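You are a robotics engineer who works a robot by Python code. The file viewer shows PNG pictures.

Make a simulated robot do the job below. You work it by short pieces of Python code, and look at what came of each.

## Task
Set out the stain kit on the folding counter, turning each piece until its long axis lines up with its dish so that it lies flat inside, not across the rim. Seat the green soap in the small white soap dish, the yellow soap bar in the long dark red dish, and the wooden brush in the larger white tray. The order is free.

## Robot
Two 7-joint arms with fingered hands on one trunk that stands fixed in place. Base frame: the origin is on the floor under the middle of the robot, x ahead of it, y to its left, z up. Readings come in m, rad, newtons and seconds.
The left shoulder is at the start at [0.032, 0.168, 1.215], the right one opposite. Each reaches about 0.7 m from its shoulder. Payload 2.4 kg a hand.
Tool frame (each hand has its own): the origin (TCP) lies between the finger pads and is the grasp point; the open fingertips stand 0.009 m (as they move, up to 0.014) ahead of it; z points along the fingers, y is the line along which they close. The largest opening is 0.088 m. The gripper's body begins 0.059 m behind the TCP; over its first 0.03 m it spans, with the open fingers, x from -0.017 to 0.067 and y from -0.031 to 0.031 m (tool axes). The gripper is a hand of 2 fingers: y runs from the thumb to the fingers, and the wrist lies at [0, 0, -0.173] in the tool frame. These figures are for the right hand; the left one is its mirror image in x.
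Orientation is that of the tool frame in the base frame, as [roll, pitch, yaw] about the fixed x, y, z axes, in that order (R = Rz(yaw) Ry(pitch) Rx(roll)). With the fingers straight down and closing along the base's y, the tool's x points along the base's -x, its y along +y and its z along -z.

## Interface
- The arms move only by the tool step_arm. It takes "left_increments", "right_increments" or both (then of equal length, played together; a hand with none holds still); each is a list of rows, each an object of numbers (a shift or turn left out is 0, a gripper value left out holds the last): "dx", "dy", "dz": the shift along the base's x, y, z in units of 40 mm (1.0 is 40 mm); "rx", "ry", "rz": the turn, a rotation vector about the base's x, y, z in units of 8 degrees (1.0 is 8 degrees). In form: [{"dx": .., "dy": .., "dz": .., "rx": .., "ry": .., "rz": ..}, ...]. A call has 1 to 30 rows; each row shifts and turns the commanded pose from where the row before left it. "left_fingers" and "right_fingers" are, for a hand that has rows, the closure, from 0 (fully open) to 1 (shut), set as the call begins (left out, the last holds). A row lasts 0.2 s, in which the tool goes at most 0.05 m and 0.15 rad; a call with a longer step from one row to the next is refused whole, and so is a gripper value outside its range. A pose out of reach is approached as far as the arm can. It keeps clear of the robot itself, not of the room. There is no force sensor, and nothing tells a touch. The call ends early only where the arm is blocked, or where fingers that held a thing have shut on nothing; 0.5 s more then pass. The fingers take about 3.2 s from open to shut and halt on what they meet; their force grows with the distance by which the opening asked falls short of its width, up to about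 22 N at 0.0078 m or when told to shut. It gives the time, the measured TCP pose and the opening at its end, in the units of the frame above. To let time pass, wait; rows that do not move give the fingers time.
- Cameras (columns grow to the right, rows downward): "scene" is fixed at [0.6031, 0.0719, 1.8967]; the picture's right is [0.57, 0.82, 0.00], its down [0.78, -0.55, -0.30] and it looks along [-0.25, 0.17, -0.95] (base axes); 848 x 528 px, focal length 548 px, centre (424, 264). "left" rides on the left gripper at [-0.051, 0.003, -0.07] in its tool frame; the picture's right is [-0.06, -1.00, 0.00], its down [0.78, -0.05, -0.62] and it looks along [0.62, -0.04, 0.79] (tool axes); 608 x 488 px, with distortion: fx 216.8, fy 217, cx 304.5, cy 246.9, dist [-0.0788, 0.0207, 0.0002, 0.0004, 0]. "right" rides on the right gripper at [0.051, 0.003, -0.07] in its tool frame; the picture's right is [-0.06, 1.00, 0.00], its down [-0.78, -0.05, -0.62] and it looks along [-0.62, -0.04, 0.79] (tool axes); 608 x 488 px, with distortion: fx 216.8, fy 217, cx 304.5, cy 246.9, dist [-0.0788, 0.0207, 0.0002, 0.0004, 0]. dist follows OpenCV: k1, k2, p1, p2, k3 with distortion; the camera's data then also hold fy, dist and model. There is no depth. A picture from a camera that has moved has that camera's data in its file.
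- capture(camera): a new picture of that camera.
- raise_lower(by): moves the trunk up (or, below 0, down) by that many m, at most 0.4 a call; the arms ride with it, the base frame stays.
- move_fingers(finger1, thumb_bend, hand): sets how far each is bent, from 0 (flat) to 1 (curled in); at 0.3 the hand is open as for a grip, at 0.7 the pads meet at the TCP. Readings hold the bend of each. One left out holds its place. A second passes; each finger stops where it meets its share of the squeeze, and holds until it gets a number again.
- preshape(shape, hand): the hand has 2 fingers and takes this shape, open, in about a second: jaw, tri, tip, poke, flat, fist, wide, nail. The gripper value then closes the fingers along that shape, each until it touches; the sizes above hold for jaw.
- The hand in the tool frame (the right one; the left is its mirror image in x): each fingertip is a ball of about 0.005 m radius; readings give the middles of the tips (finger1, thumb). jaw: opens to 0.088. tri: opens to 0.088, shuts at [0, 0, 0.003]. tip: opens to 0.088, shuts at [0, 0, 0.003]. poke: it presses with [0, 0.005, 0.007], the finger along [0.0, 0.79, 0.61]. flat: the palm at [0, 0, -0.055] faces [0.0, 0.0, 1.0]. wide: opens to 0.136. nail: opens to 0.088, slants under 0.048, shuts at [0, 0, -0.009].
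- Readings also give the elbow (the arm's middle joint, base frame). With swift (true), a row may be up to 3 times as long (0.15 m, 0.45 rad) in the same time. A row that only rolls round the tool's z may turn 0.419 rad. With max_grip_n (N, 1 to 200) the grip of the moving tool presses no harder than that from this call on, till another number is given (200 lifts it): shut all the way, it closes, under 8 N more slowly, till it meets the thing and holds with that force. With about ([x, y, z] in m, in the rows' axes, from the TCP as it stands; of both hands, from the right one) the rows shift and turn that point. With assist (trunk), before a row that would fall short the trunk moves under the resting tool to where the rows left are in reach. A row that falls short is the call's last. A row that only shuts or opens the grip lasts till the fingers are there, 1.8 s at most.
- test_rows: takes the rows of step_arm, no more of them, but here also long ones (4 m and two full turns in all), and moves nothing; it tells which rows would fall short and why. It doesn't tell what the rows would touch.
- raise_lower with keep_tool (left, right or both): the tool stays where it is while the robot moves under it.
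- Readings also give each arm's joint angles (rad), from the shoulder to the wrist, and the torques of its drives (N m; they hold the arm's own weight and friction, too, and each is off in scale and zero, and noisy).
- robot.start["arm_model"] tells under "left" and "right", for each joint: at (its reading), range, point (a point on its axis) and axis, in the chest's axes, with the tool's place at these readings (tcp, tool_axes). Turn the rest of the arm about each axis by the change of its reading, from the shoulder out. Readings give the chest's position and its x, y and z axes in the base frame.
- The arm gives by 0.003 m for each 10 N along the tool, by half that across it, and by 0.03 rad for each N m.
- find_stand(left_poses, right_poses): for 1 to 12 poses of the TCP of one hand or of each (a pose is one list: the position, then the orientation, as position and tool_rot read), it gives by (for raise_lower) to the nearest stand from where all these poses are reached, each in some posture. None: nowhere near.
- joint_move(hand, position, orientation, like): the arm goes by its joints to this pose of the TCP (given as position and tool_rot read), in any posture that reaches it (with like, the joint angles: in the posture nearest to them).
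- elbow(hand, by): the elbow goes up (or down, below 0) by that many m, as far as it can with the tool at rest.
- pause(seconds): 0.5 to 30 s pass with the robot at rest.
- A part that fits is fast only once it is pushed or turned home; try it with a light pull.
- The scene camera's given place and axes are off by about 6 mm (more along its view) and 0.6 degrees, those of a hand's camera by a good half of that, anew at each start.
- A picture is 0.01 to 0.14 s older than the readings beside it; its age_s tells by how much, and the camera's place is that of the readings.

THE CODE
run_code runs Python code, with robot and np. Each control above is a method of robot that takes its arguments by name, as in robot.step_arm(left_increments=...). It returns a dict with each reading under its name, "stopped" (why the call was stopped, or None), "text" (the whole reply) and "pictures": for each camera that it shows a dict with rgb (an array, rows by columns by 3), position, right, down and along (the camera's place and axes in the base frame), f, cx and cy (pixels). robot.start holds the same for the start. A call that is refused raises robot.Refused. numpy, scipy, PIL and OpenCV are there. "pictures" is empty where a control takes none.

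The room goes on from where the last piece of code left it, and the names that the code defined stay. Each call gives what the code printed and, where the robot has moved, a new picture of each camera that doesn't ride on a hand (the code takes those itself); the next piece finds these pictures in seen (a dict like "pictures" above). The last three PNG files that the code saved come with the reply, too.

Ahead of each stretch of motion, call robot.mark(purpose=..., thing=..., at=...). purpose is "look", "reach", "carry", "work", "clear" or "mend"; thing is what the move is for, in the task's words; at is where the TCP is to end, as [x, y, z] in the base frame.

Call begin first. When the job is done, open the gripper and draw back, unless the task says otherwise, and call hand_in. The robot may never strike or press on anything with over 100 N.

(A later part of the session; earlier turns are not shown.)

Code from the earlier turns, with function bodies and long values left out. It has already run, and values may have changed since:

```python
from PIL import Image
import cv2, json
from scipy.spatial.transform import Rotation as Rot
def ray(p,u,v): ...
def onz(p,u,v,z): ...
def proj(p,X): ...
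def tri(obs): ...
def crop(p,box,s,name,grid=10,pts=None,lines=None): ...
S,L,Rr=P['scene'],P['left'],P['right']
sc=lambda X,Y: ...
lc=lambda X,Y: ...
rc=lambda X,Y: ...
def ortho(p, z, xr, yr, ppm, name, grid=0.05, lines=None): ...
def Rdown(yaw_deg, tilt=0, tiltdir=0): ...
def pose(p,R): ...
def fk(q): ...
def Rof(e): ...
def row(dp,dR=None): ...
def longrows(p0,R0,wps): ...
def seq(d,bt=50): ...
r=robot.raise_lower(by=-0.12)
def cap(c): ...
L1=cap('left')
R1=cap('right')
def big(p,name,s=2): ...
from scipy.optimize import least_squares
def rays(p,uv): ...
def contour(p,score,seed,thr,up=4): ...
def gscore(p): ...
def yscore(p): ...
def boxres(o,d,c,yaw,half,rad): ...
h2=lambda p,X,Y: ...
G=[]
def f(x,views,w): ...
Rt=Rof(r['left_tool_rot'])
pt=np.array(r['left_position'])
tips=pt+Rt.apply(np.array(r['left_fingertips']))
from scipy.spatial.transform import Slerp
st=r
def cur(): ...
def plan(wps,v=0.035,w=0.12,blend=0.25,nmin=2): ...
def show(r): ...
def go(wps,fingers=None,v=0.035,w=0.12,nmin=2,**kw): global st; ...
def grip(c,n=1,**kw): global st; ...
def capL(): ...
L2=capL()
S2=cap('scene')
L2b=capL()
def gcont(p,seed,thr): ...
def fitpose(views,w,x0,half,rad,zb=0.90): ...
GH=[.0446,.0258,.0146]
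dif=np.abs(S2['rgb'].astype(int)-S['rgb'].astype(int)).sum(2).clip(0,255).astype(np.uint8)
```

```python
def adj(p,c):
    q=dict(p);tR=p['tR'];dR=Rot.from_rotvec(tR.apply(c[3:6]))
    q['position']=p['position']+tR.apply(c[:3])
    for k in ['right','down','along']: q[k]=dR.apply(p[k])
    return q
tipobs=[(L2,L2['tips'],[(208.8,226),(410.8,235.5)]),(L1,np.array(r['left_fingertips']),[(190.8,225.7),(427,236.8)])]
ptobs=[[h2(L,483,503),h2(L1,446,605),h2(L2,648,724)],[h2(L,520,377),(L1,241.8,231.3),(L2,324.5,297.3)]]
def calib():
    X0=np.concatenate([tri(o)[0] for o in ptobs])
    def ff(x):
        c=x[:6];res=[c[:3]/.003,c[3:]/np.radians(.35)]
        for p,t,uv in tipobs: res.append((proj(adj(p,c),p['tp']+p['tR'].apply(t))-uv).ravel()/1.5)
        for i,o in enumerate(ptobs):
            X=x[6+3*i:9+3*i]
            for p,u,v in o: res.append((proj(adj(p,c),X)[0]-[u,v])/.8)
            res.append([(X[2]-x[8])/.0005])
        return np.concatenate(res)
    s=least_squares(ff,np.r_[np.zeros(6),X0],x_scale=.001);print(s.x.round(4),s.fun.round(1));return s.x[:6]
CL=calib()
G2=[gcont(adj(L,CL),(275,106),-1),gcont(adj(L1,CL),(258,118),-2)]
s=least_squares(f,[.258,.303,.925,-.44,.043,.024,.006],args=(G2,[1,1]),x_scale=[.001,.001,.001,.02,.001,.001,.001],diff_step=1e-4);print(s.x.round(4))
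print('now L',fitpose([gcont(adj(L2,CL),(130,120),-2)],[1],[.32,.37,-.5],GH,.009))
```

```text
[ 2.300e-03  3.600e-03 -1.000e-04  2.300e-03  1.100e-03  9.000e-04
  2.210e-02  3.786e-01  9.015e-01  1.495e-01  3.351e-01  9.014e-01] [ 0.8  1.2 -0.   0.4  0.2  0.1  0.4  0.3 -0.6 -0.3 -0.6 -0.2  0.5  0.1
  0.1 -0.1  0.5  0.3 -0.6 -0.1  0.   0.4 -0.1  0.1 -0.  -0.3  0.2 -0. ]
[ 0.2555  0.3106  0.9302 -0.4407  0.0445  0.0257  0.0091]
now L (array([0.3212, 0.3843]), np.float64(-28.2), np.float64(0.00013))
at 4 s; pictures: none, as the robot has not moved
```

```python
def intool(p,u,v,x):
    o,d=ray(adj(p,CL),u,v);o=p['tR'].inv().apply(o-p['tp']);d=p['tR'].inv().apply(d);return (o+d*(x-o[0])/d[0]).round(4)
for p,uv in [(L1,[(178,234),(172,279),(443,246),(453,288)]),(L2,[(185,235),(164,283),(433,246),(464,293)])]:
    print([intool(p,u,v,x) for (u,v),x in zip(uv,[-.009,-.010,-.009,-.010])])
crop(L2b,(0,195,110,345),8,'a.png')
def rrect(cx,cy,z,yaw,a,b,rad,n=8):
    pts=[]
    for k,(sx,sy) in enumerate([(1,1),(-1,1),(-1,-1),(1,-1)]):
        for t in np.linspace(k*np.pi/2,(k+1)*np.pi/2,n): pts.append([sx*(a-rad)+rad*np.cos(t),sy*(b-rad)+rad*np.sin(t),0])
    pts.append(pts[0]);return Rot.from_euler('z',yaw).apply(pts)+[cx,cy,z]
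def rimres(p,uv,cx,cy,z,yaw,a,b,rad):
    o,d=rays(p,uv);X=o+d*((z-o[2])/d[:,2])[:,None]
    q=np.abs(Rot.from_euler('z',-yaw).apply(X-[cx,cy,z])[:,:2])-[a-rad,b-rad]
    return np.linalg.norm(np.maximum(q,0),axis=1)+np.minimum(q.max(1),0)-rad
o2uv=lambda p,pts,z,x1,y1,ppm: proj(p,[[x1-Y/ppm,y1-X/ppm,z] for X,Y in pts])
wS=o2uv(S,[(545,122),(620,182),(700,268),(770,348),(788,400),(750,462),(650,545),(550,635),(450,722),(355,782),(290,745),(195,640),(130,570),(104,512),(140,448),(300,315),(400,228),(490,150)],.925,.38,.65,5000)
wL=o2uv(L,[(650,235),(700,285),(755,345),(773,400),(745,455),(650,538),(550,622),(450,710),(335,787),(285,765),(230,705),(160,620)],.925,.38,.65,5000)
s=least_squares(lambda x:rimres(S,wS,x[0],x[1],.925,*x[2:]),[.29,.56,-.84,.06,.042,.014],x_scale=.001);print(s.x.round(4),np.degrees(s.x[2]),s.fun.std())
```

```text
[array([-0.009 ,  0.0426, -0.0153]), array([-0.01  ,  0.0348, -0.0349]), array([-0.009 , -0.0429, -0.015 ]), array([-0.01  , -0.0349, -0.0344])]
[array([-0.009 ,  0.0417, -0.0156]), array([-0.01  ,  0.0375, -0.0366]), array([-0.009 , -0.0397, -0.0149]), array([-0.01  , -0.0376, -0.036 ])]
[ 0.2892  0.5607 -0.8564  0.0624  0.0406  0.0133] -49.066964952137425 0.00038028100351135765
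at 4 s; pictures: a.png
```

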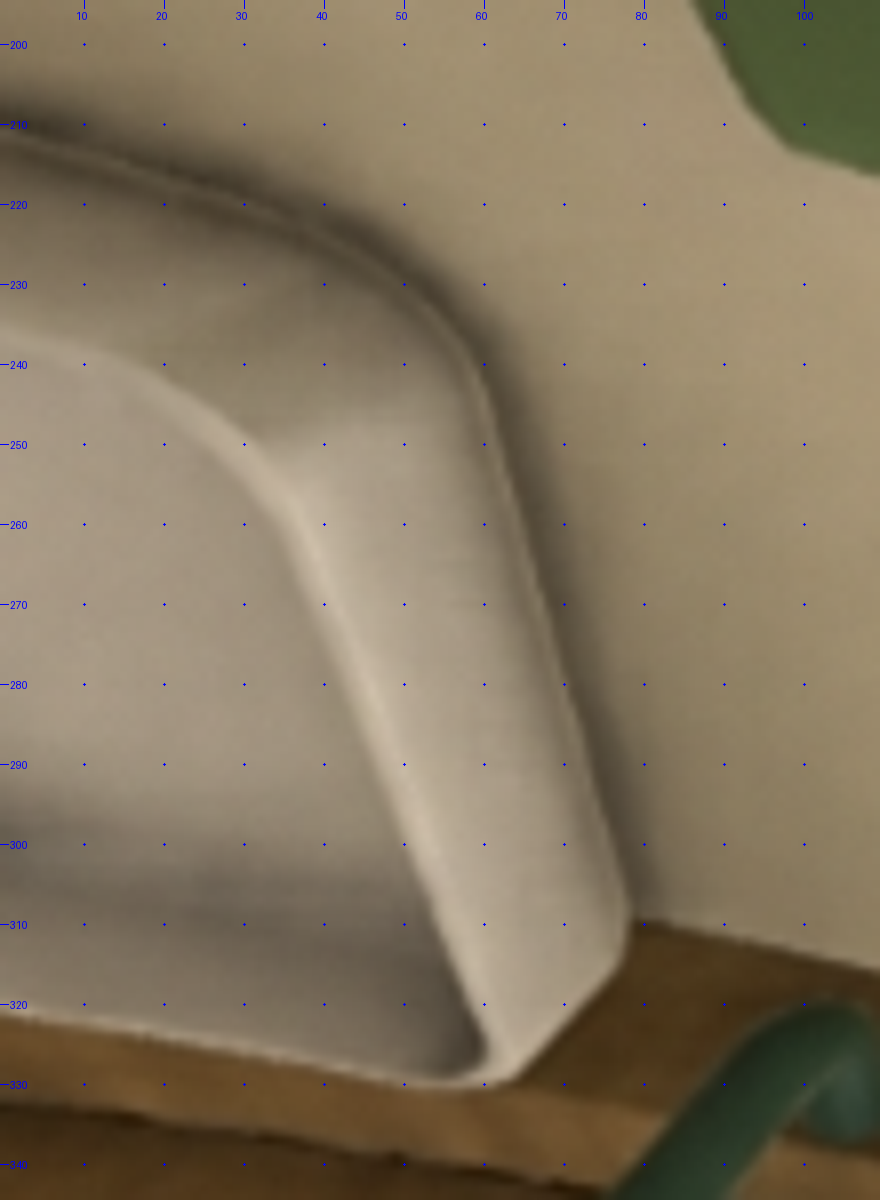

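```python
wL2=np.array([(2,236.5),(10,238.5),(20,242.5),(30,250.3),(37,260),(41.5,270),(45,280),(48.3,290),(51.7,300),(55.5,310),(59.5,320),(61.3,327),(55,330),(40,328),(20,324.3),(3,321.6)])
La,L2a=adj(L,CL),adj(L2b,CL)
def ff(x):
    return np.r_[rimres(La,wL,*x[:7]),rimres(L2a,wL2,*x[:7]),rimres(S,wS,x[0]+x[7],x[1]+x[8],*x[2:7]),x[7:9]*.1]
s=least_squares(ff,[.29,.56,.925,-.84,.06,.042,.014,0,0],x_scale=.001);print(s.x.round(4),np.degrees(s.x[3]),s.fun.std())
WD=s.x[:7]
bl=np.array([(10,213.3),(30,220.5),(50,230),(60,244),(64,260),(69,280),(75,300)])
print([onz(L2a,u,v,.901).round(4) for u,v in bl]);print(rimres(L2a,bl,WD[0],WD[1],.901,*WD[3:]))
```

```text
[ 0.2863  0.567   0.9236 -0.8638  0.0631  0.0406  0.0134  0.0025 -0.0056] -49.49340938515448 0.0006298539559128106
[array([0.3176, 0.5155, 0.901 ]), array([0.3088, 0.5094, 0.901 ]), array([0.2979, 0.5045, 0.901 ]), array([0.2862, 0.5113, 0.901 ]), array([0.2736, 0.5263, 0.901 ]), array([0.2555, 0.5479, 0.901 ]), array([0.2335, 0.5729, 0.901 ])]
[-0.00355289 -0.00457821 -0.00632611 -0.00436043 -0.00451161 -0.00479686
 -0.00427904]
at 4 s; pictures: none, as the robot has not moved
```

```python
robot.mark(purpose='reach',thing='green soap',at=[0.321,0.384,0.922])
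go([((0.300,0.360,0.958),Rdown(-27.5)),((0.3212,0.3843,0.950),Rdown(-28.2))])
L3=capL()
print(fitpose([gcont(adj(L3,CL),(310,150),-2)],[1],[.32,.384,-.5],GH,.009,zb=.901))
big(L3,'a.png')
```

```text
t 5.9 stopped None pos [0.3196, 0.3813, 0.952] z [ 0.003 -0.001 -1.   ] yaw -28.2 w 0.0725 tips [[-0.0003, 0.0419, 0.0027], [-0.0005, -0.042, 0.0037]] q [0.728, 1.56, -0.508, 1.904, 1.6, -1.682, 1.419] tq [4.36, 6.97, 3.68, -0.02, 0.06, 0.06, 0.01] elbow [0.0739, 0.4347, 1.0941] chest [0.0292, 0.0006, 1.0971]
(array([0.32  , 0.3859]), np.float64(-28.1), np.float64(0.00034))
at 6 s; pictures: scene, a.png
```

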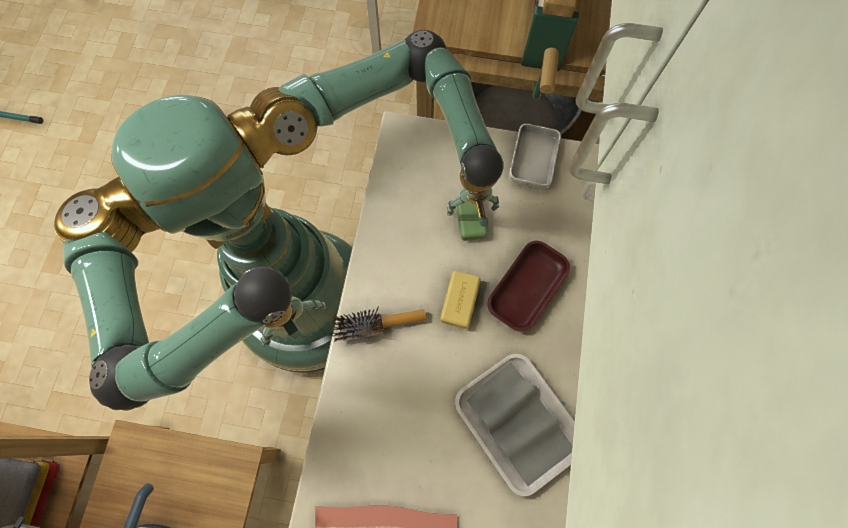

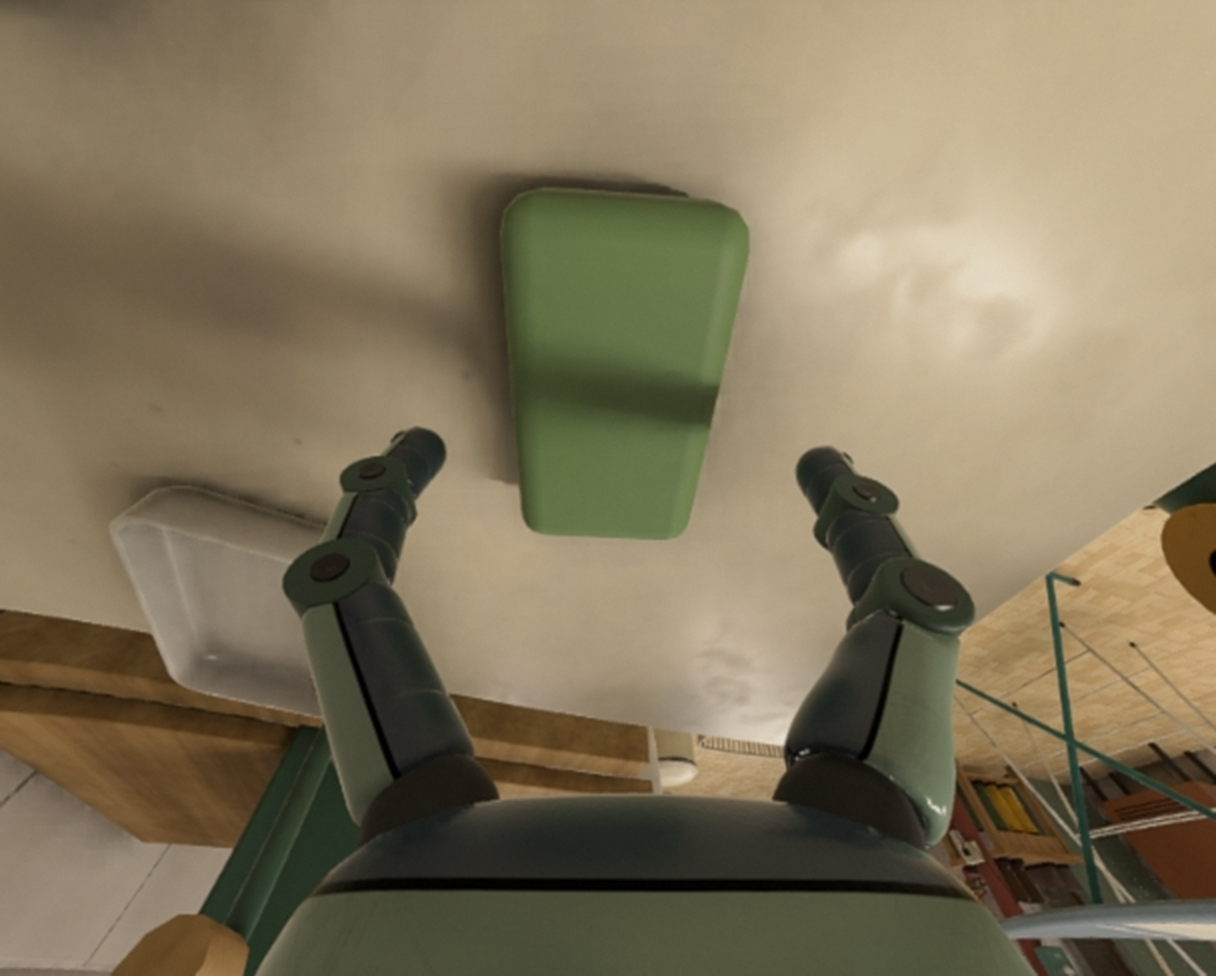

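```python
rr=robot.capture(camera='left');print(rr['text'])
print(L3['position'],L3['tp']+L3['tR'].apply([-.051,.003,-.07]),rr['pictures']['left']['position'])
print(robot.test_rows(left_increments=[{'dx':0}])['text'])
print(L3['tp']+L3['tR'].apply(L3['tips']))
print(st['text'])
```

```text
taken
[0.3658 0.3621 1.0216] [0.36575047 0.35988769 1.02215445] [0.3658 0.3621 1.0216]
every row is in reach
left fingertips at the last pose, as now bent (base frame): [[0.34, 0.42, 0.948], [0.301, 0.346, 0.947]]
[[0.33968716 0.41807423 0.94932574]
 [0.30018914 0.34405359 0.94827663]]
time: 5.9
left_position: [0.3196, 0.3813, 0.952]
left_tool_rot: [3.141, 0.003, 2.649]
left_gripper_width: 0.0725
left_shape: jaw
left_bend: [0.37, 0.37]
left_fingertips: [[-0.0003, 0.0419, 0.0027], [-0.0005, -0.042, 0.0037]]
left_joint angles: [0.728, 1.56, -0.508, 1.904, 1.6, -1.682, 1.419]
left_joint torques: [4.36, 6.97, 3.68, -0.02, 0.06, 0.06, 0.01]
left_elbow: [0.0739, 0.4347, 1.0941]
right_position: [0.3571, 0.0058, 1.0911]
right_tool_rot: [-3.136, -0.002, -3.14]
right_gripper_width: 0.088
right_shape: jaw
right_bend: [0.3, 0.3]
right_fingertips: [[-0.0001, 0.0483, 0.0039], [0.0004, -0.05, 0.0031]]
right_joint angles: [1.848, 0.267, -1.15, 1.653, 1.799, -2.016, -0.096]
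right_joint torques: [8.14, 0.48, 3.46, -0.61, -0.06, 0.0, 0.06]
right_elbow: [0.3069, -0.2135, 1.1546]
left joints allow a turn about the tool's z of: [4.363, -1.571]
trunk travel left (down, up): [-0.325, 0.525]
chest position: [0.0292, 0.0006, 1.0971]
chest axes: [[0.9947, -0.0002, -0.1026], [0.0, 1.0, -0.0016], [0.1026, 0.0016, 0.9947]]
at 6 s; pictures: scene
```

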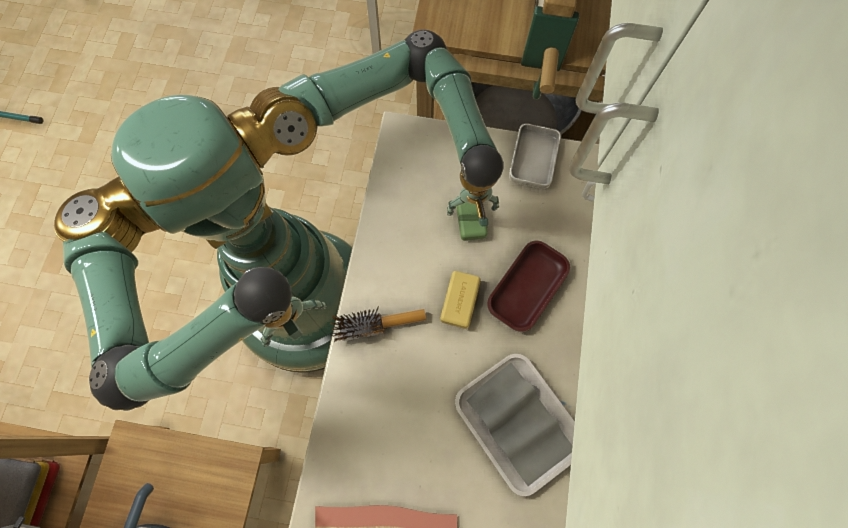

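```python
import re
CR=Rdown(-28.2)
def cmdpos():
    acc=[]
    for e in [0,.00025,.0005,.00075]:
        t=robot.test_rows(left_increments=[row([e,e,e])])['text']
        acc.append(np.mean(json.loads(re.search(r'\[\[.*\]\]',t).group(0)),0)-e)
    return np.mean(acc,0)-CR.apply(np.mean(st['left_fingertips'],0))
def meas(): return np.array(st['left_position']),Rof(st['left_tool_rot'])
def cur(): return cmdpos(),CR
def go(wps,fingers=None,v=0.035,w=0.12,nmin=2,**kw):
    global st,CR
    rows=plan(wps,v,w,nmin=nmin)
    tt=robot.test_rows(left_increments=rows)['text']
    if not tt.startswith('every row'): raise RuntimeError('NOT RUN '+tt)
    if fingers is not None: kw['left_fingers']=fingers
    st=robot.step_arm(left_increments=rows,**kw);show(st)
    CR=wps[-1][1] if st['stopped'] is None else meas()[1]
    if st['stopped']: raise RuntimeError(st['text'])
    return st
def capL():
    p=robot.capture(camera='left')['pictures']['left'];p['tp'],p['tR']=meas();p['tips']=np.array(st['left_fingertips']);return p
print(cmdpos())
go([((0.3207,0.3848,0.922),Rdown(-28.2))],v=0.02)
grip(1.0,max_grip_n=15)
L4=capL();big(L4,'a.png')
```

```text
[0.32017111 0.38285809 0.9507    ]
t 6.9 stopped None pos [0.3212, 0.3845, 0.9224] z [ 0.003 -0.001 -1.   ] yaw -28.2 w 0.0725 tips [[-0.0003, 0.0419, 0.0027], [-0.0005, -0.042, 0.0037]] q [0.668, 1.569, -0.56, 1.899, 1.571, -1.574, 1.407] tq [3.56, 6.73, 3.48, -0.13, 0.02, 0.09, -0.06] elbow [0.0725, 0.4403, 1.0942] chest [0.0293, 0.0006, 1.0971]
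t 9.4 stopped None pos [0.3212, 0.3844, 0.9223] z [ 0.003 -0.001 -1.   ] yaw -28.2 w 0.0424 tips [[0.0001, 0.0224, 0.0032], [0.0, -0.0354, 0.0021]] q [0.668, 1.569, -0.56, 1.901, 1.571, -1.574, 1.407] tq [3.99, 7.08, 3.85, -0.08, 0.01, 0.02, -0.01] elbow [0.0725, 0.4403, 1.0942] chest [0.0293, 0.0006, 1.0971]
at 9 s; pictures: scene, a.png
```

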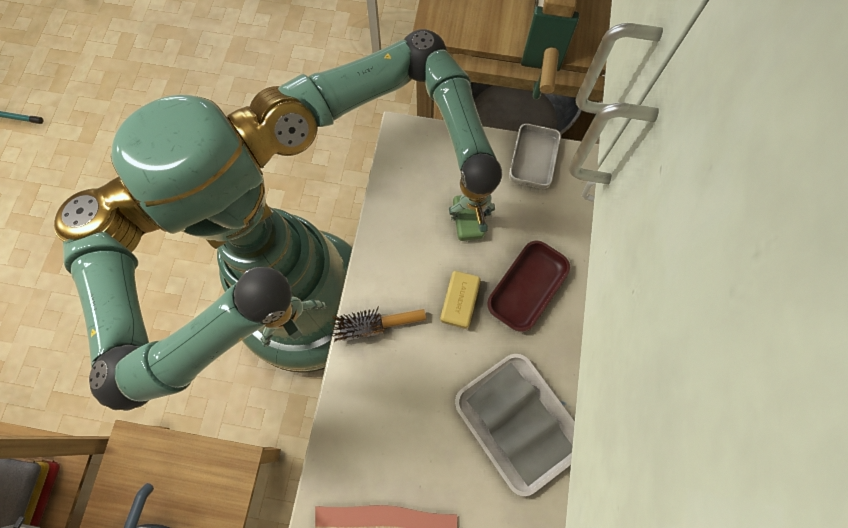

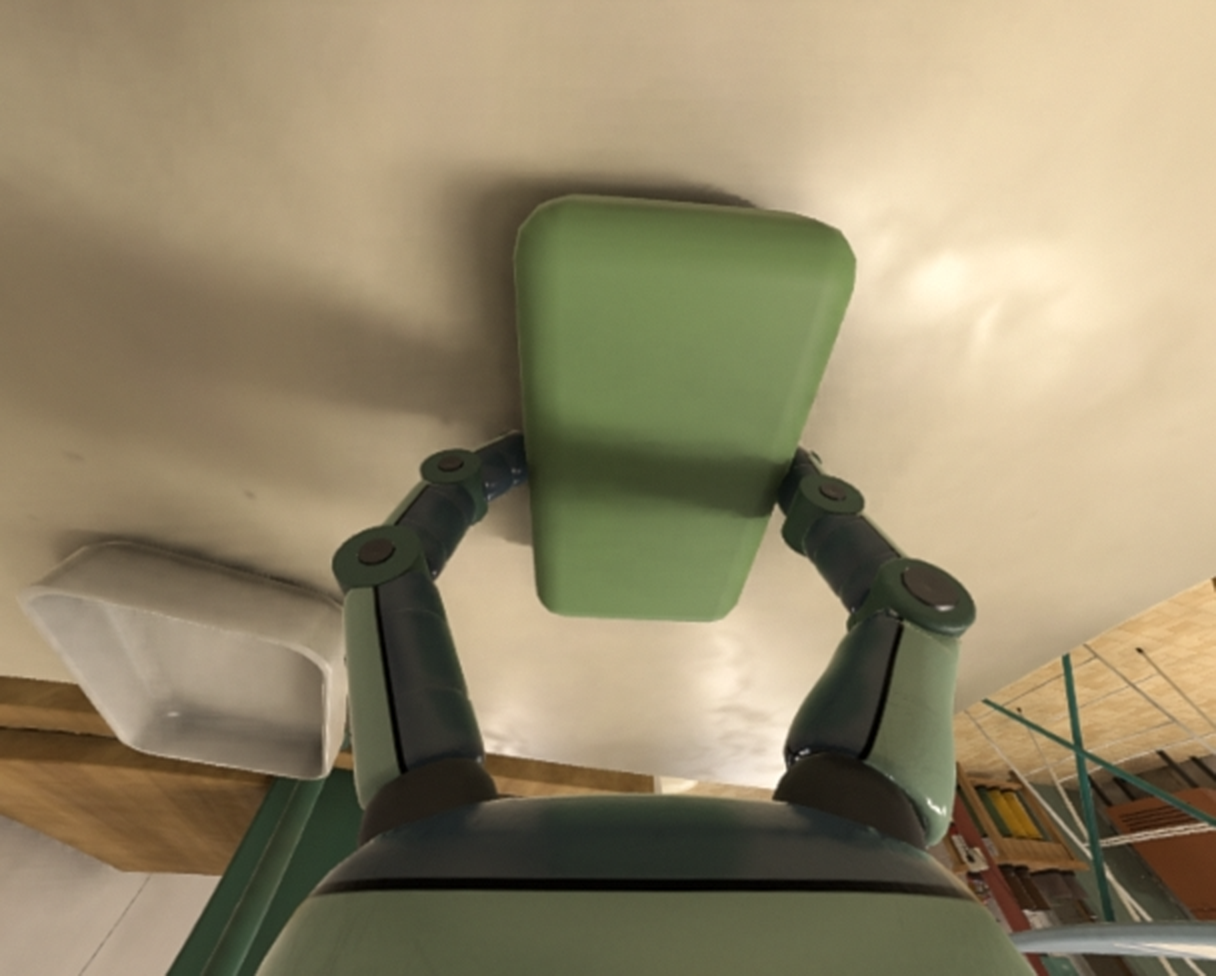

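```python
print(st['left_bend'])
def inhand(p,score,seed,thr,half,rad,x0):
    pa=adj(p,CL);o,d=rays(pa,contour(pa,score(pa),seed,thr))
    # use nominal mount so that pose noise drops out
    tp=p['position']-p['tR'].apply([-.0513,.003,-.0702])
    def ff(x):
        R=p['tR']*Rot.from_rotvec(x[3:]);return boxres(o,d,tp+p['tR'].apply(x[:3]),R.as_matrix(),half,rad)
    def jac(x): return np.c_[[(ff(x+e)-ff(x-e))/(2e-4) for e in np.eye(6)*1e-4]].T
    s=least_squares(ff,x0,jac=jac,x_scale=[.001]*3+[.02]*3,loss='soft_l1',f_scale=.0005)
    return s.x[:3].round(4),np.degrees(s.x[3:]).round(1),np.median(np.abs(s.fun)).round(5)
def gscore2(p):
    a=cv2.GaussianBlur(p['rgb'].astype(np.float32),(0,0),0.6);s=a[...,1]-a[...,0]
    s[(a[...,1]-a[...,2])/(a[...,1]+1)<0.3]=-20;return s
print(inhand(L4,gscore2,(330,170),-2,GH,.009,[0,-.006,.007,0,0,0]))
crop(adj(L4,CL),(0,255,190,400),7,'a.png',lines=[rrect(*WD)])
```

```text
[0.55, 0.46]
(array([ 0.0002, -0.0059,  0.0076]), array([-0.4, -1.2, -0.4]), np.float64(0.00012))
at 9 s; pictures: a.png
```

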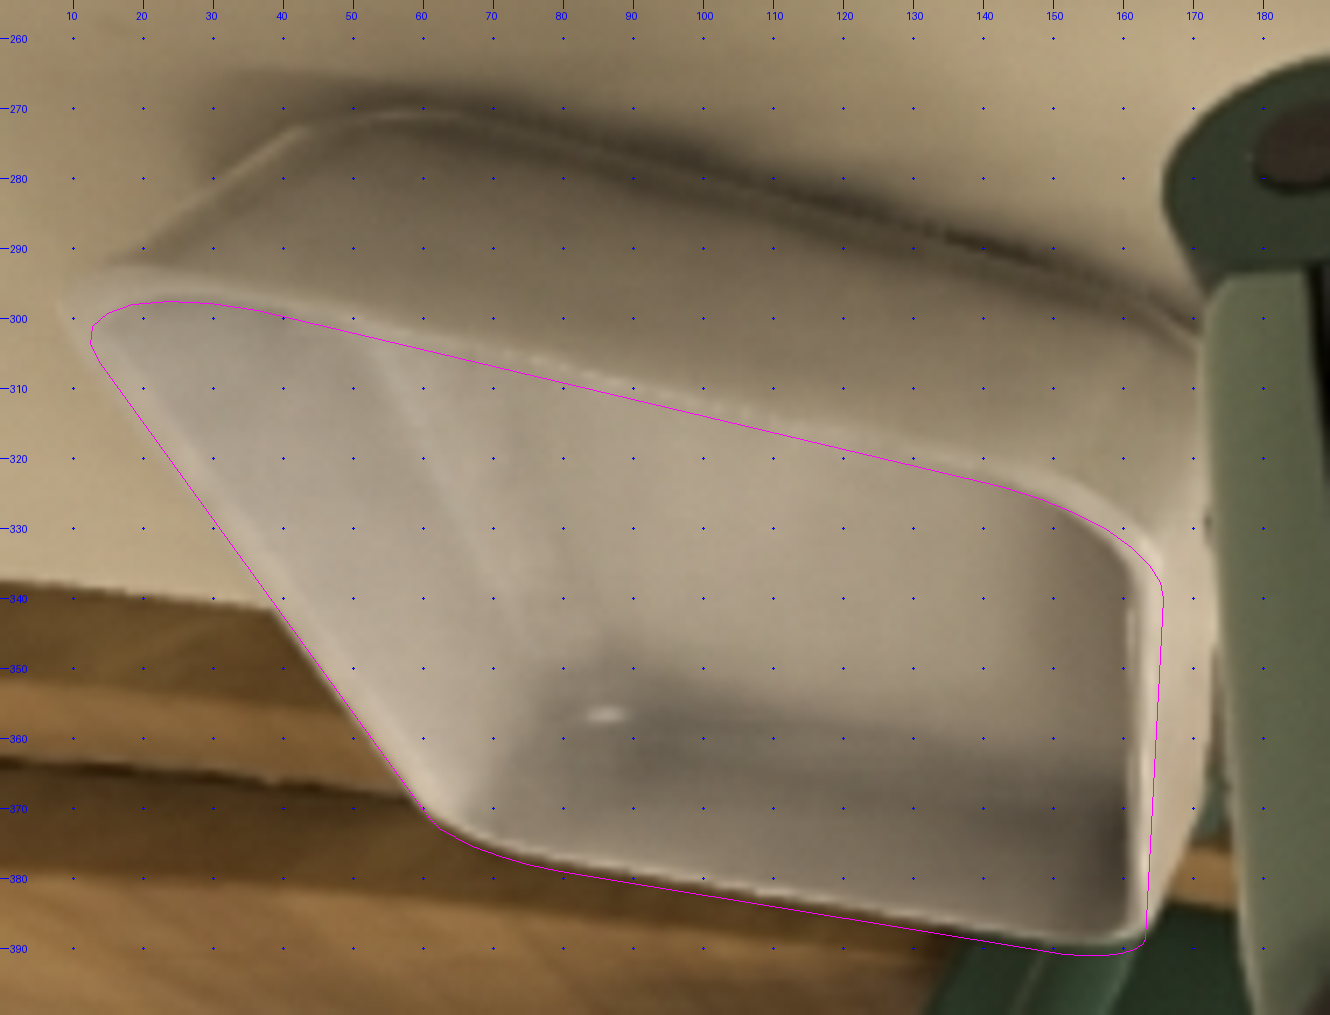

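```python
Rw=Rdown(-49.5);tgt=np.array([0.2868,0.5665,0])+Rw.apply([0,0.0059,0])
robot.mark(purpose='carry',thing='green soap',at=[tgt[0],tgt[1],0.925])
go([((0.3207,0.3848,0.945),Rdown(-28.2)),((0.318,0.405,0.966),Rdown(-31)),((tgt[0]+.003,tgt[1]-.02,0.966),Rdown(-48)),((tgt[0],tgt[1],0.955),Rw)],v=0.03)
L5=capL()
print(inhand(L5,gscore2,(330,170),-2,GH,.009,[0,-.006,.007,0,0,0]),st['left_bend'])
crop(adj(L5,CL),(150,40,500,340),4,'a.png',lines=[rrect(*WD)])
```

```text
t 12.3 stopped None pos [0.2901, 0.5705, 0.9555] z [ 0.003  0.002 -1.   ] yaw -49.5 w 0.0424 tips [[0.0001, 0.0224, 0.0032], [0.0, -0.0354, 0.0021]] q [0.717, 1.555, -0.45, 1.129, 1.487, -1.71, 0.265] tq [3.68, 9.12, 3.26, 0.62, 0.09, 0.05, -0.01] elbow [0.077, 0.439, 1.0969] chest [0.028, 0.0024, 1.0968]
(array([-0.0017, -0.0033, -0.0139]), array([-63.7,  -4.8,   5.4]), np.float64(0.00107)) [0.55, 0.46]
at 12 s; pictures: scene, a.png
```

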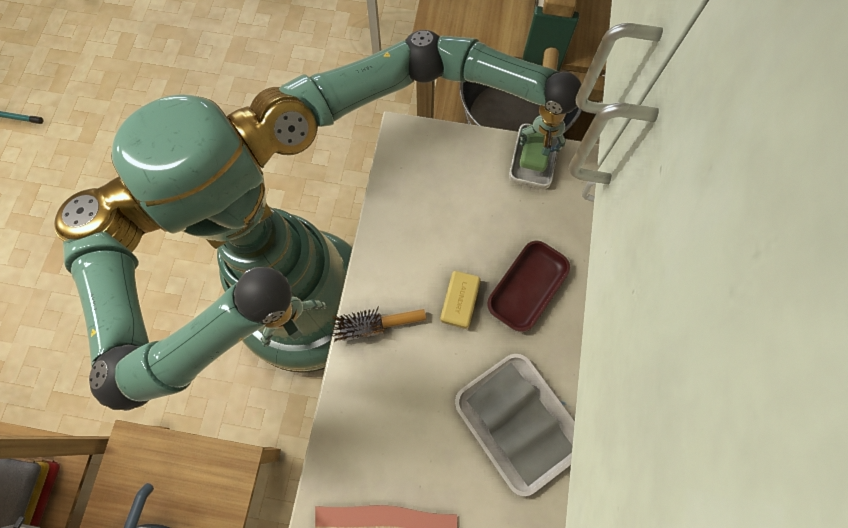

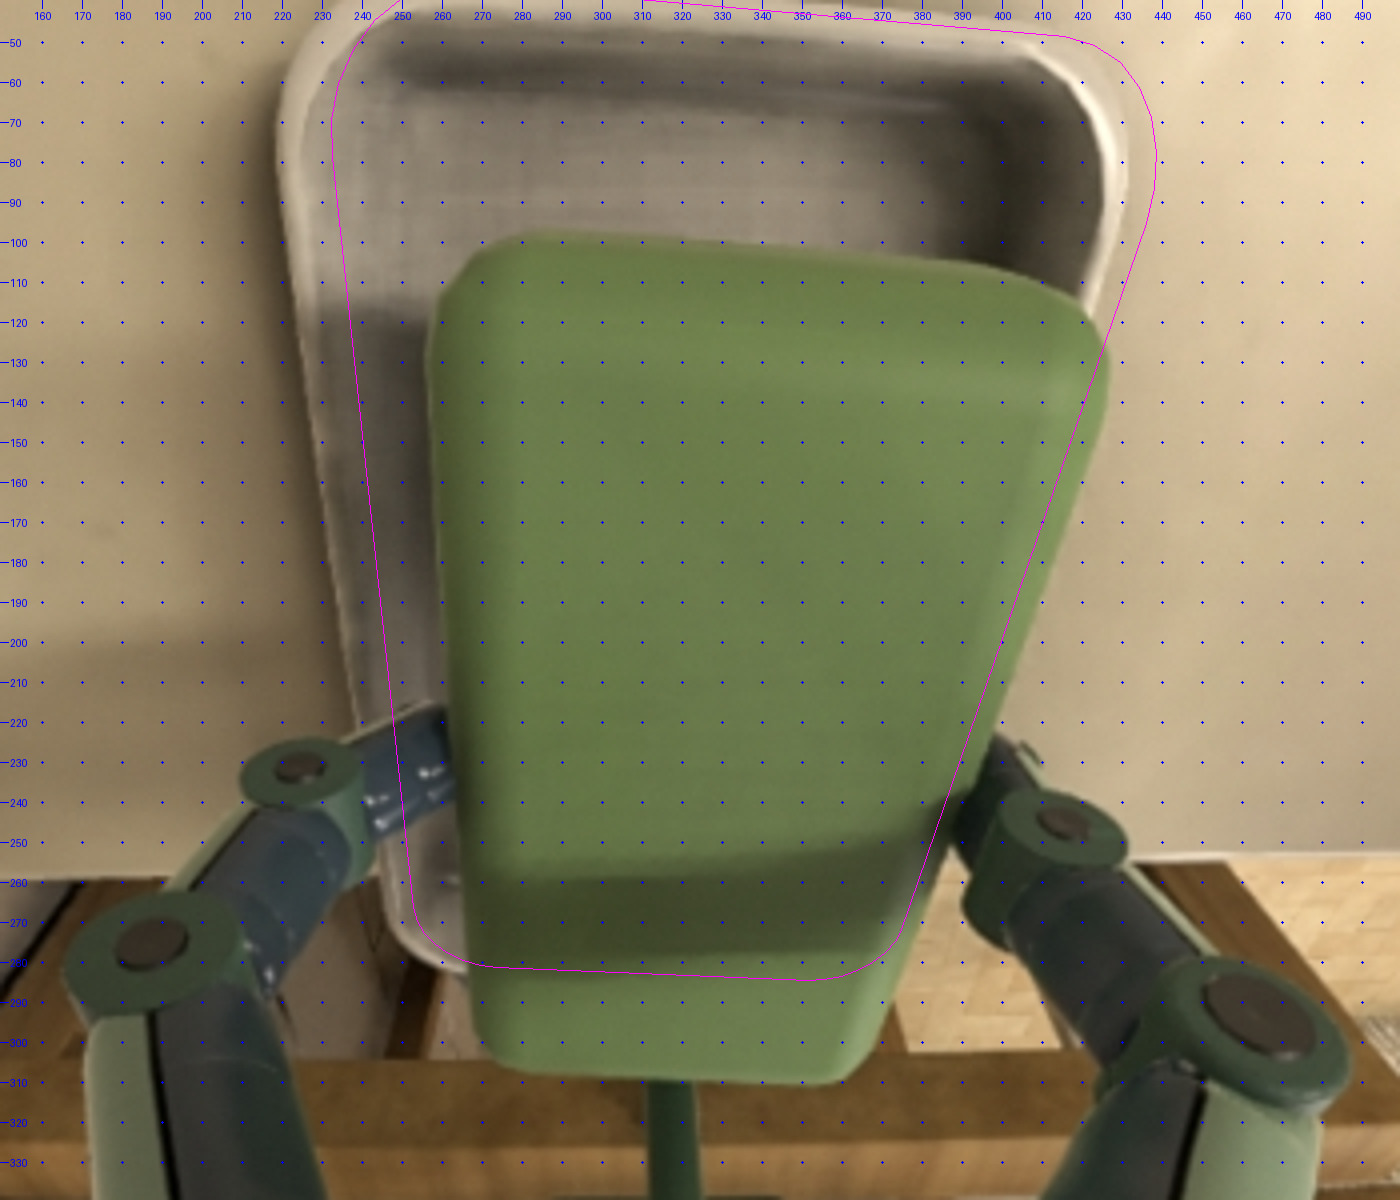

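```python
L5a=adj(L5,CL)
w5=np.array([(222,70),(223,90),(226.5,120),(231,160),(235.5,200),(246,262),(252,275),(264,281),(230,48),(330,47),(380,50),(405,51),(420,60),(427.5,80),(426,100),(423,115)])
L4a=adj(L4,CL)
w4=np.array([(12,298),(22,294.5),(50,300),(80,307),(120,316.5),(150,324.5),(162,333),(163,350),(162,380),(155,388.5),(120,384),(80,378),(62,371),(42,343),(25,320)])
def ff(x):
    return np.r_[rimres(L5a,w5,*x[:7]),rimres(L4a,w4,x[0]+x[7],x[1]+x[8],*x[2:7]),.5*rimres(S,wS,x[0]+x[9],x[1]+x[10],*x[2:7]),x[7:9]*.3,x[9:11]*.1,(x[2]-.9236)*.5]
s=least_squares(ff,[.29,.56,.925,-.84,.06,.042,.014,0,0,0,0],x_scale=.001);print(s.x.round(4),np.degrees(s.x[3]),s.fun.std())
tp=L5['position']-L5['tR'].apply([-.0513,.003,-.0702]);print('tcp by cam',tp.round(4),'cmd',cmdpos().round(4))
print('dish centre in tool',L5['tR'].inv().apply(s.x[:3]-tp).round(4))
WD=s.x[:7]
print([intool(L5,u,v,x) for (u,v),x in zip([(224.5,231),(415,245.5)],[-.009,-.009])])
```

```text
[ 2.886e-01  5.706e-01  9.222e-01 -8.643e-01  6.310e-02  4.110e-02
  1.390e-02 -1.200e-03 -2.000e-03 -2.000e-04 -8.400e-03] -49.51994105397327 0.0005818147915296363
tcp by cam [0.2914 0.5704 0.9562] cmd [0.2912 0.5701 0.955 ]
dish centre in tool [ 0.0019 -0.0021  0.034 ]
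[array([-0.009 ,  0.0312, -0.0126]), array([-0.009 , -0.0315, -0.0157])]
at 12 s; pictures: scene
```

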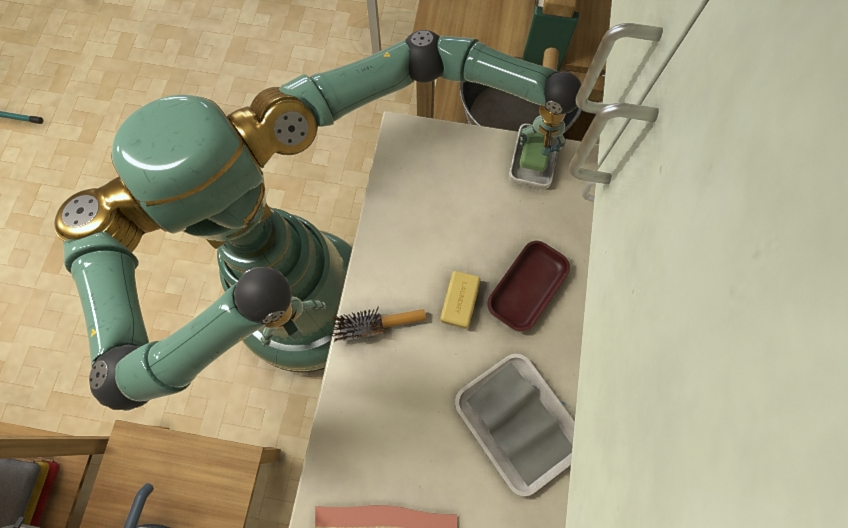

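```python
t2=cmdpos()+Rw.apply([0.0,0.0037,0])
robot.mark(purpose='carry',thing='green soap',at=[t2[0],t2[1],0.925])
go([((t2[0],t2[1],0.945),Rw),((t2[0],t2[1],0.9247),Rw)],v=0.012)
L6=capL();print(st['left_bend'])
crop(adj(L6,CL),(150,40,500,340),4,'a.png',lines=[rrect(*WD)])
```

```text
t 13.4 stopped None pos [0.2939, 0.5735, 0.9242] z [ 0.004  0.001 -1.   ] yaw -49.5 w 0.0424 tips [[0.0001, 0.0224, 0.0032], [0.0, -0.0354, 0.0021]] q [0.654, 1.539, -0.485, 1.11, 1.515, -1.613, 0.262] tq [3.73, 8.1, 3.19, -0.15, -0.15, 0.06, -0.07] elbow [0.0787, 0.4368, 1.0893] chest [0.028, 0.0022, 1.0969]
[0.55, 0.46]
at 13 s; pictures: scene, a.png
```

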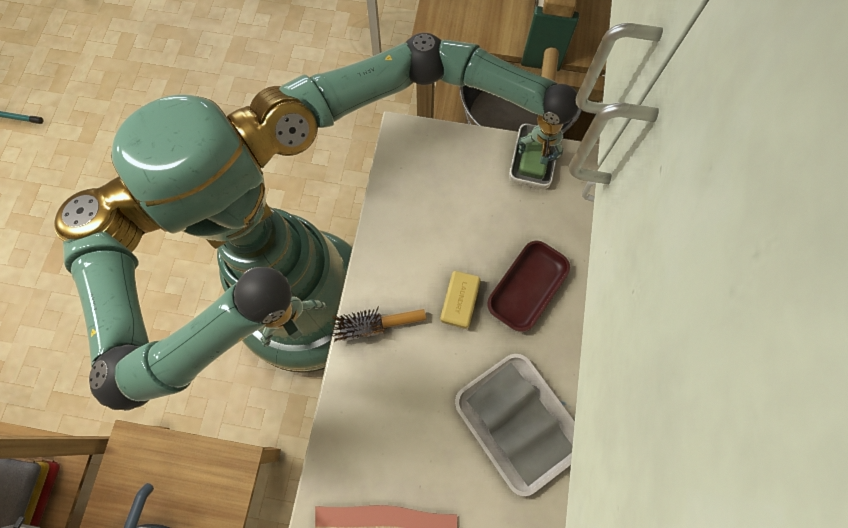

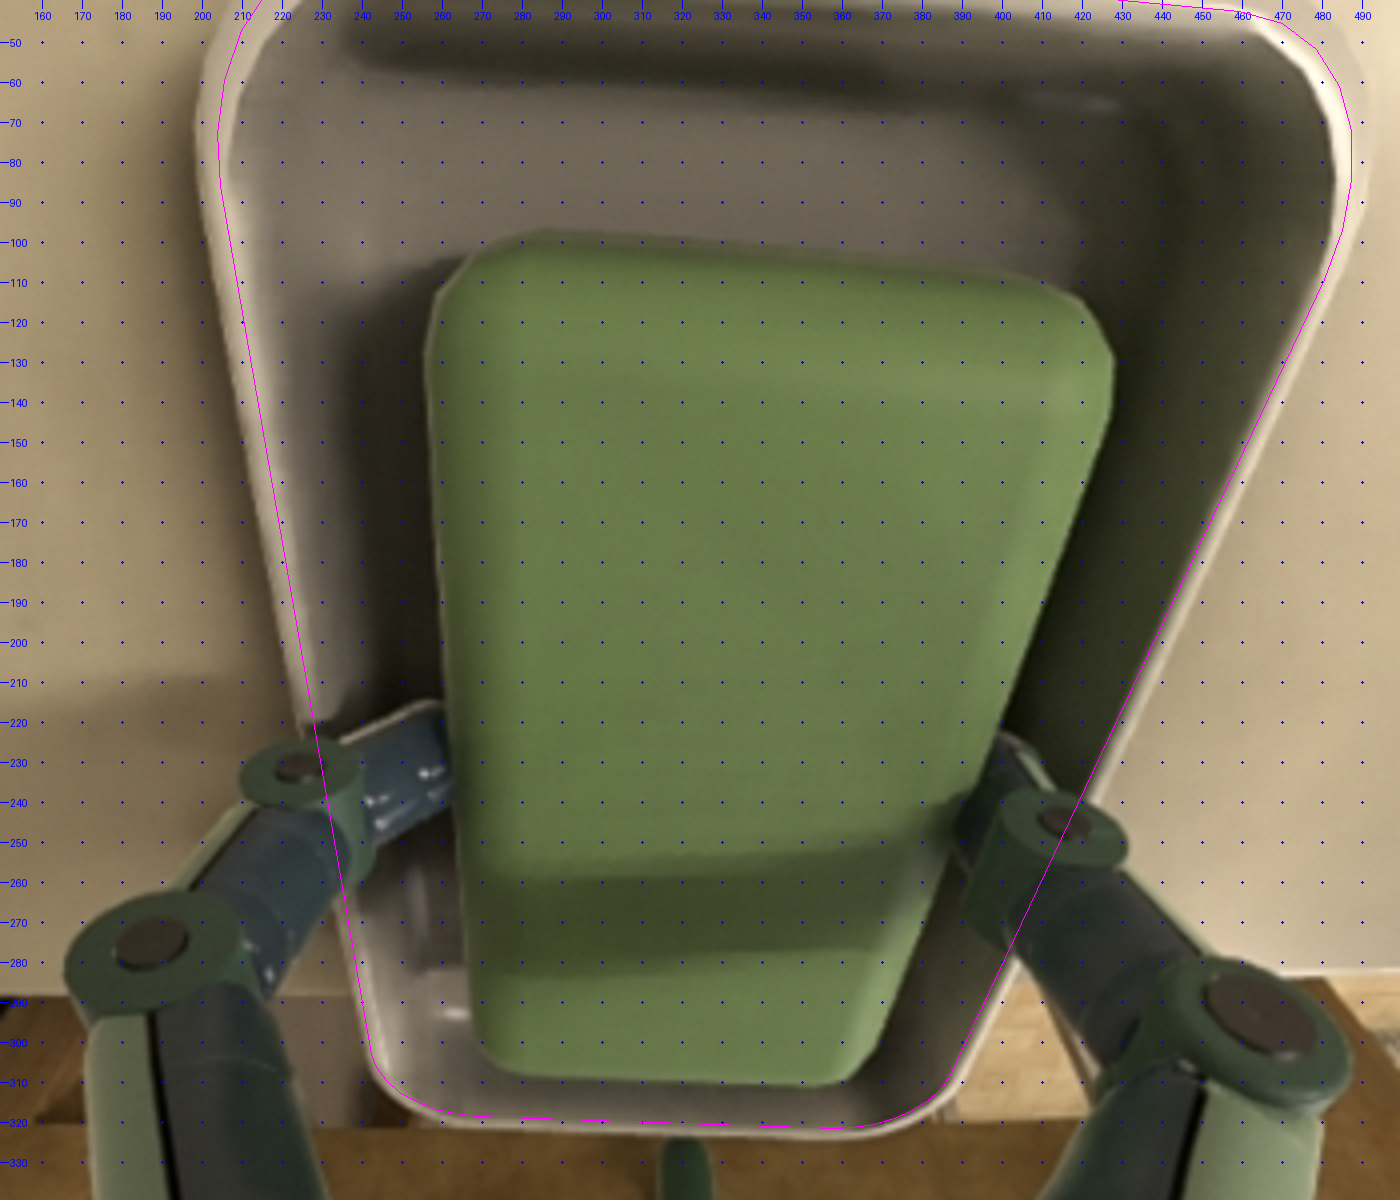

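```python
robot.mark(purpose='clear',thing='green soap',at=[t2[0],t2[1],0.975])
st=robot.move_fingers(finger1=0.49,thumb_bend=0.395,hand='left');show(st);print(st['left_bend'])
L7=capL()
crop(adj(L7,CL),(150,40,500,340),4,'a.png',lines=[rrect(*WD)])
# yellow soap from the fixed views
Y=[]
for p,seed,o in [(S,(460,298),(430,280)),(Rr,(463,170),(450,130)),(R1,(515,205),(490,150))]:
    sc_=yscore(p);inn=np.median(sc_[seed[1]-4:seed[1]+4,seed[0]-4:seed[0]+4]);out=sc_[o[1],o[0]];print(inn,out)
    Y.append(rays(p,contour(p,sc_,seed,.6*inn+.4*out)))
ZC=.901
for w in [(1,0,0),(0,1,1)]:
    s=least_squares(lambda x:np.r_[f(x,Y,w),(x[2]-.93)*.3],[.442,.263,.93,-.87,.047,.024,.004],x_scale=[.001,.001,.001,.02,.001,.001,.001],diff_step=1e-4,loss='soft_l1',f_scale=.001)
    print(s.x.round(4),np.degrees(s.x[3]),s.fun.std())
```

```text
t 14.6 stopped None pos [0.2934, 0.5727, 0.9257] z [ 0.004  0.001 -1.   ] yaw -49.5 w 0.0534 tips [[-0.0001, 0.0285, 0.0044], [-0.0006, -0.0397, 0.0027]] q [0.651, 1.543, -0.487, 1.11, 1.522, -1.611, 0.258] tq [2.28, 8.24, 2.18, 0.07, -0.13, -0.14, -0.05] elbow [0.0755, 0.4388, 1.0921] chest [0.028, 0.0014, 1.097]
[0.49, 0.4]
0.45163748 0.15600264
0.47569686 0.19040026
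0.46894234 0.18646918
[ 0.4437  0.2661  0.93   -0.8727  0.0489  0.028   0.0105] -50.00306498208071 0.0003196679705040843
[ 0.4398  0.2671  0.9308 -0.8717  0.0494  0.0276  0.0095] -49.94380510307699 0.0003304506093660728
at 15 s; pictures: scene, a.png
```

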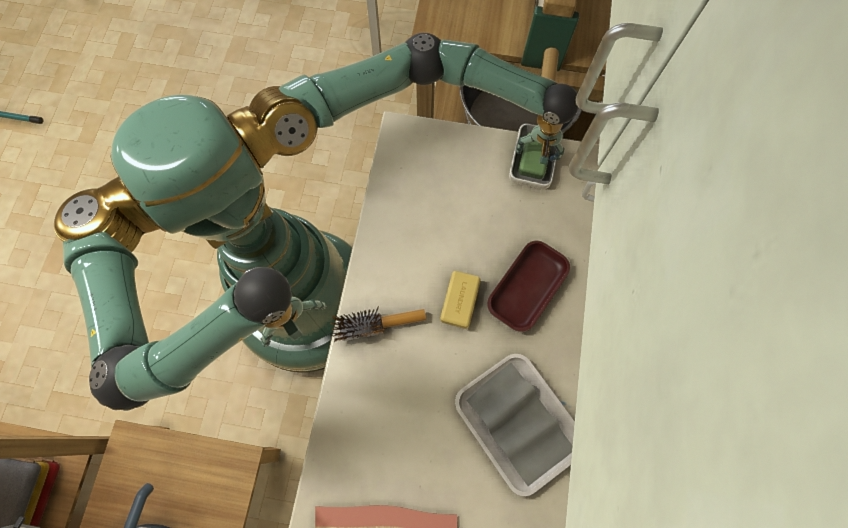

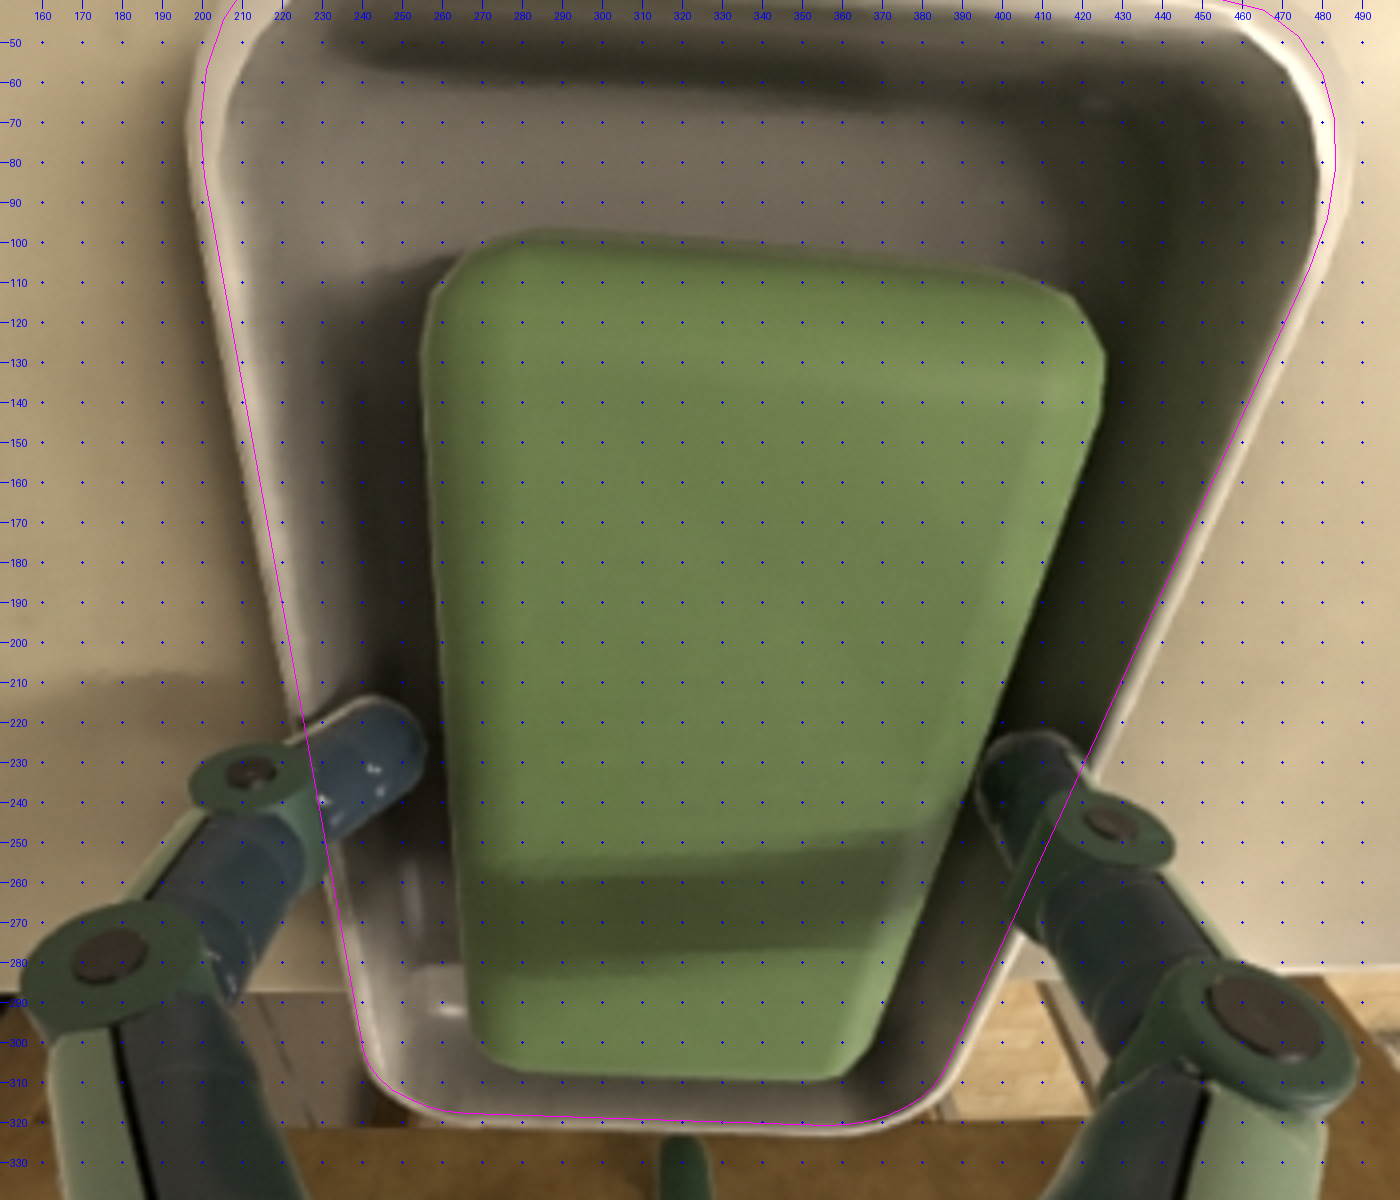

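```python
c0=cmdpos()
go([((c0[0],c0[1],0.955),Rw)],v=0.025)
robot.mark(purpose='reach',thing='yellow soap bar',at=[0.4435,0.270,0.921])
go([((c0[0]+.015,c0[1]-.03,0.972),Rw),((0.43,0.297,0.972),Rdown(-50)),((0.4435,0.270,0.957),Rdown(-50))],fingers=0.235,v=0.04)
L8=capL();big(L8,'a.png')
```

```text
t 15.7 stopped None pos [0.294, 0.572, 0.9555] z [ 0.004  0.001 -1.   ] yaw -49.5 w 0.0537 tips [[-0.0001, 0.0285, 0.0044], [-0.0006, -0.0397, 0.0027]] q [0.745, 1.524, -0.428, 1.105, 1.438, -1.74, 0.255] tq [3.36, 8.47, 2.97, 0.55, 0.0, 0.0, 0.0] elbow [0.0775, 0.4388, 1.0914] chest [0.0279, 0.0019, 1.0969]
t 18.8 stopped None pos [0.4421, 0.2699, 0.9566] z [ 0.003  0.002 -1.   ] yaw -49.9 w 0.0669 tips [[0.0004, 0.0395, 0.0039], [-0.0005, -0.0392, 0.003]] q [1.436, 0.948, -1.086, 1.569, 1.421, -1.857, 1.264] tq [8.16, 1.76, 3.4, 0.42, -0.02, -0.01, -0.03] elbow [0.2201, 0.372, 1.0634] chest [0.0294, 0.0021, 1.0949]
at 19 s; pictures: scene, a.png
```

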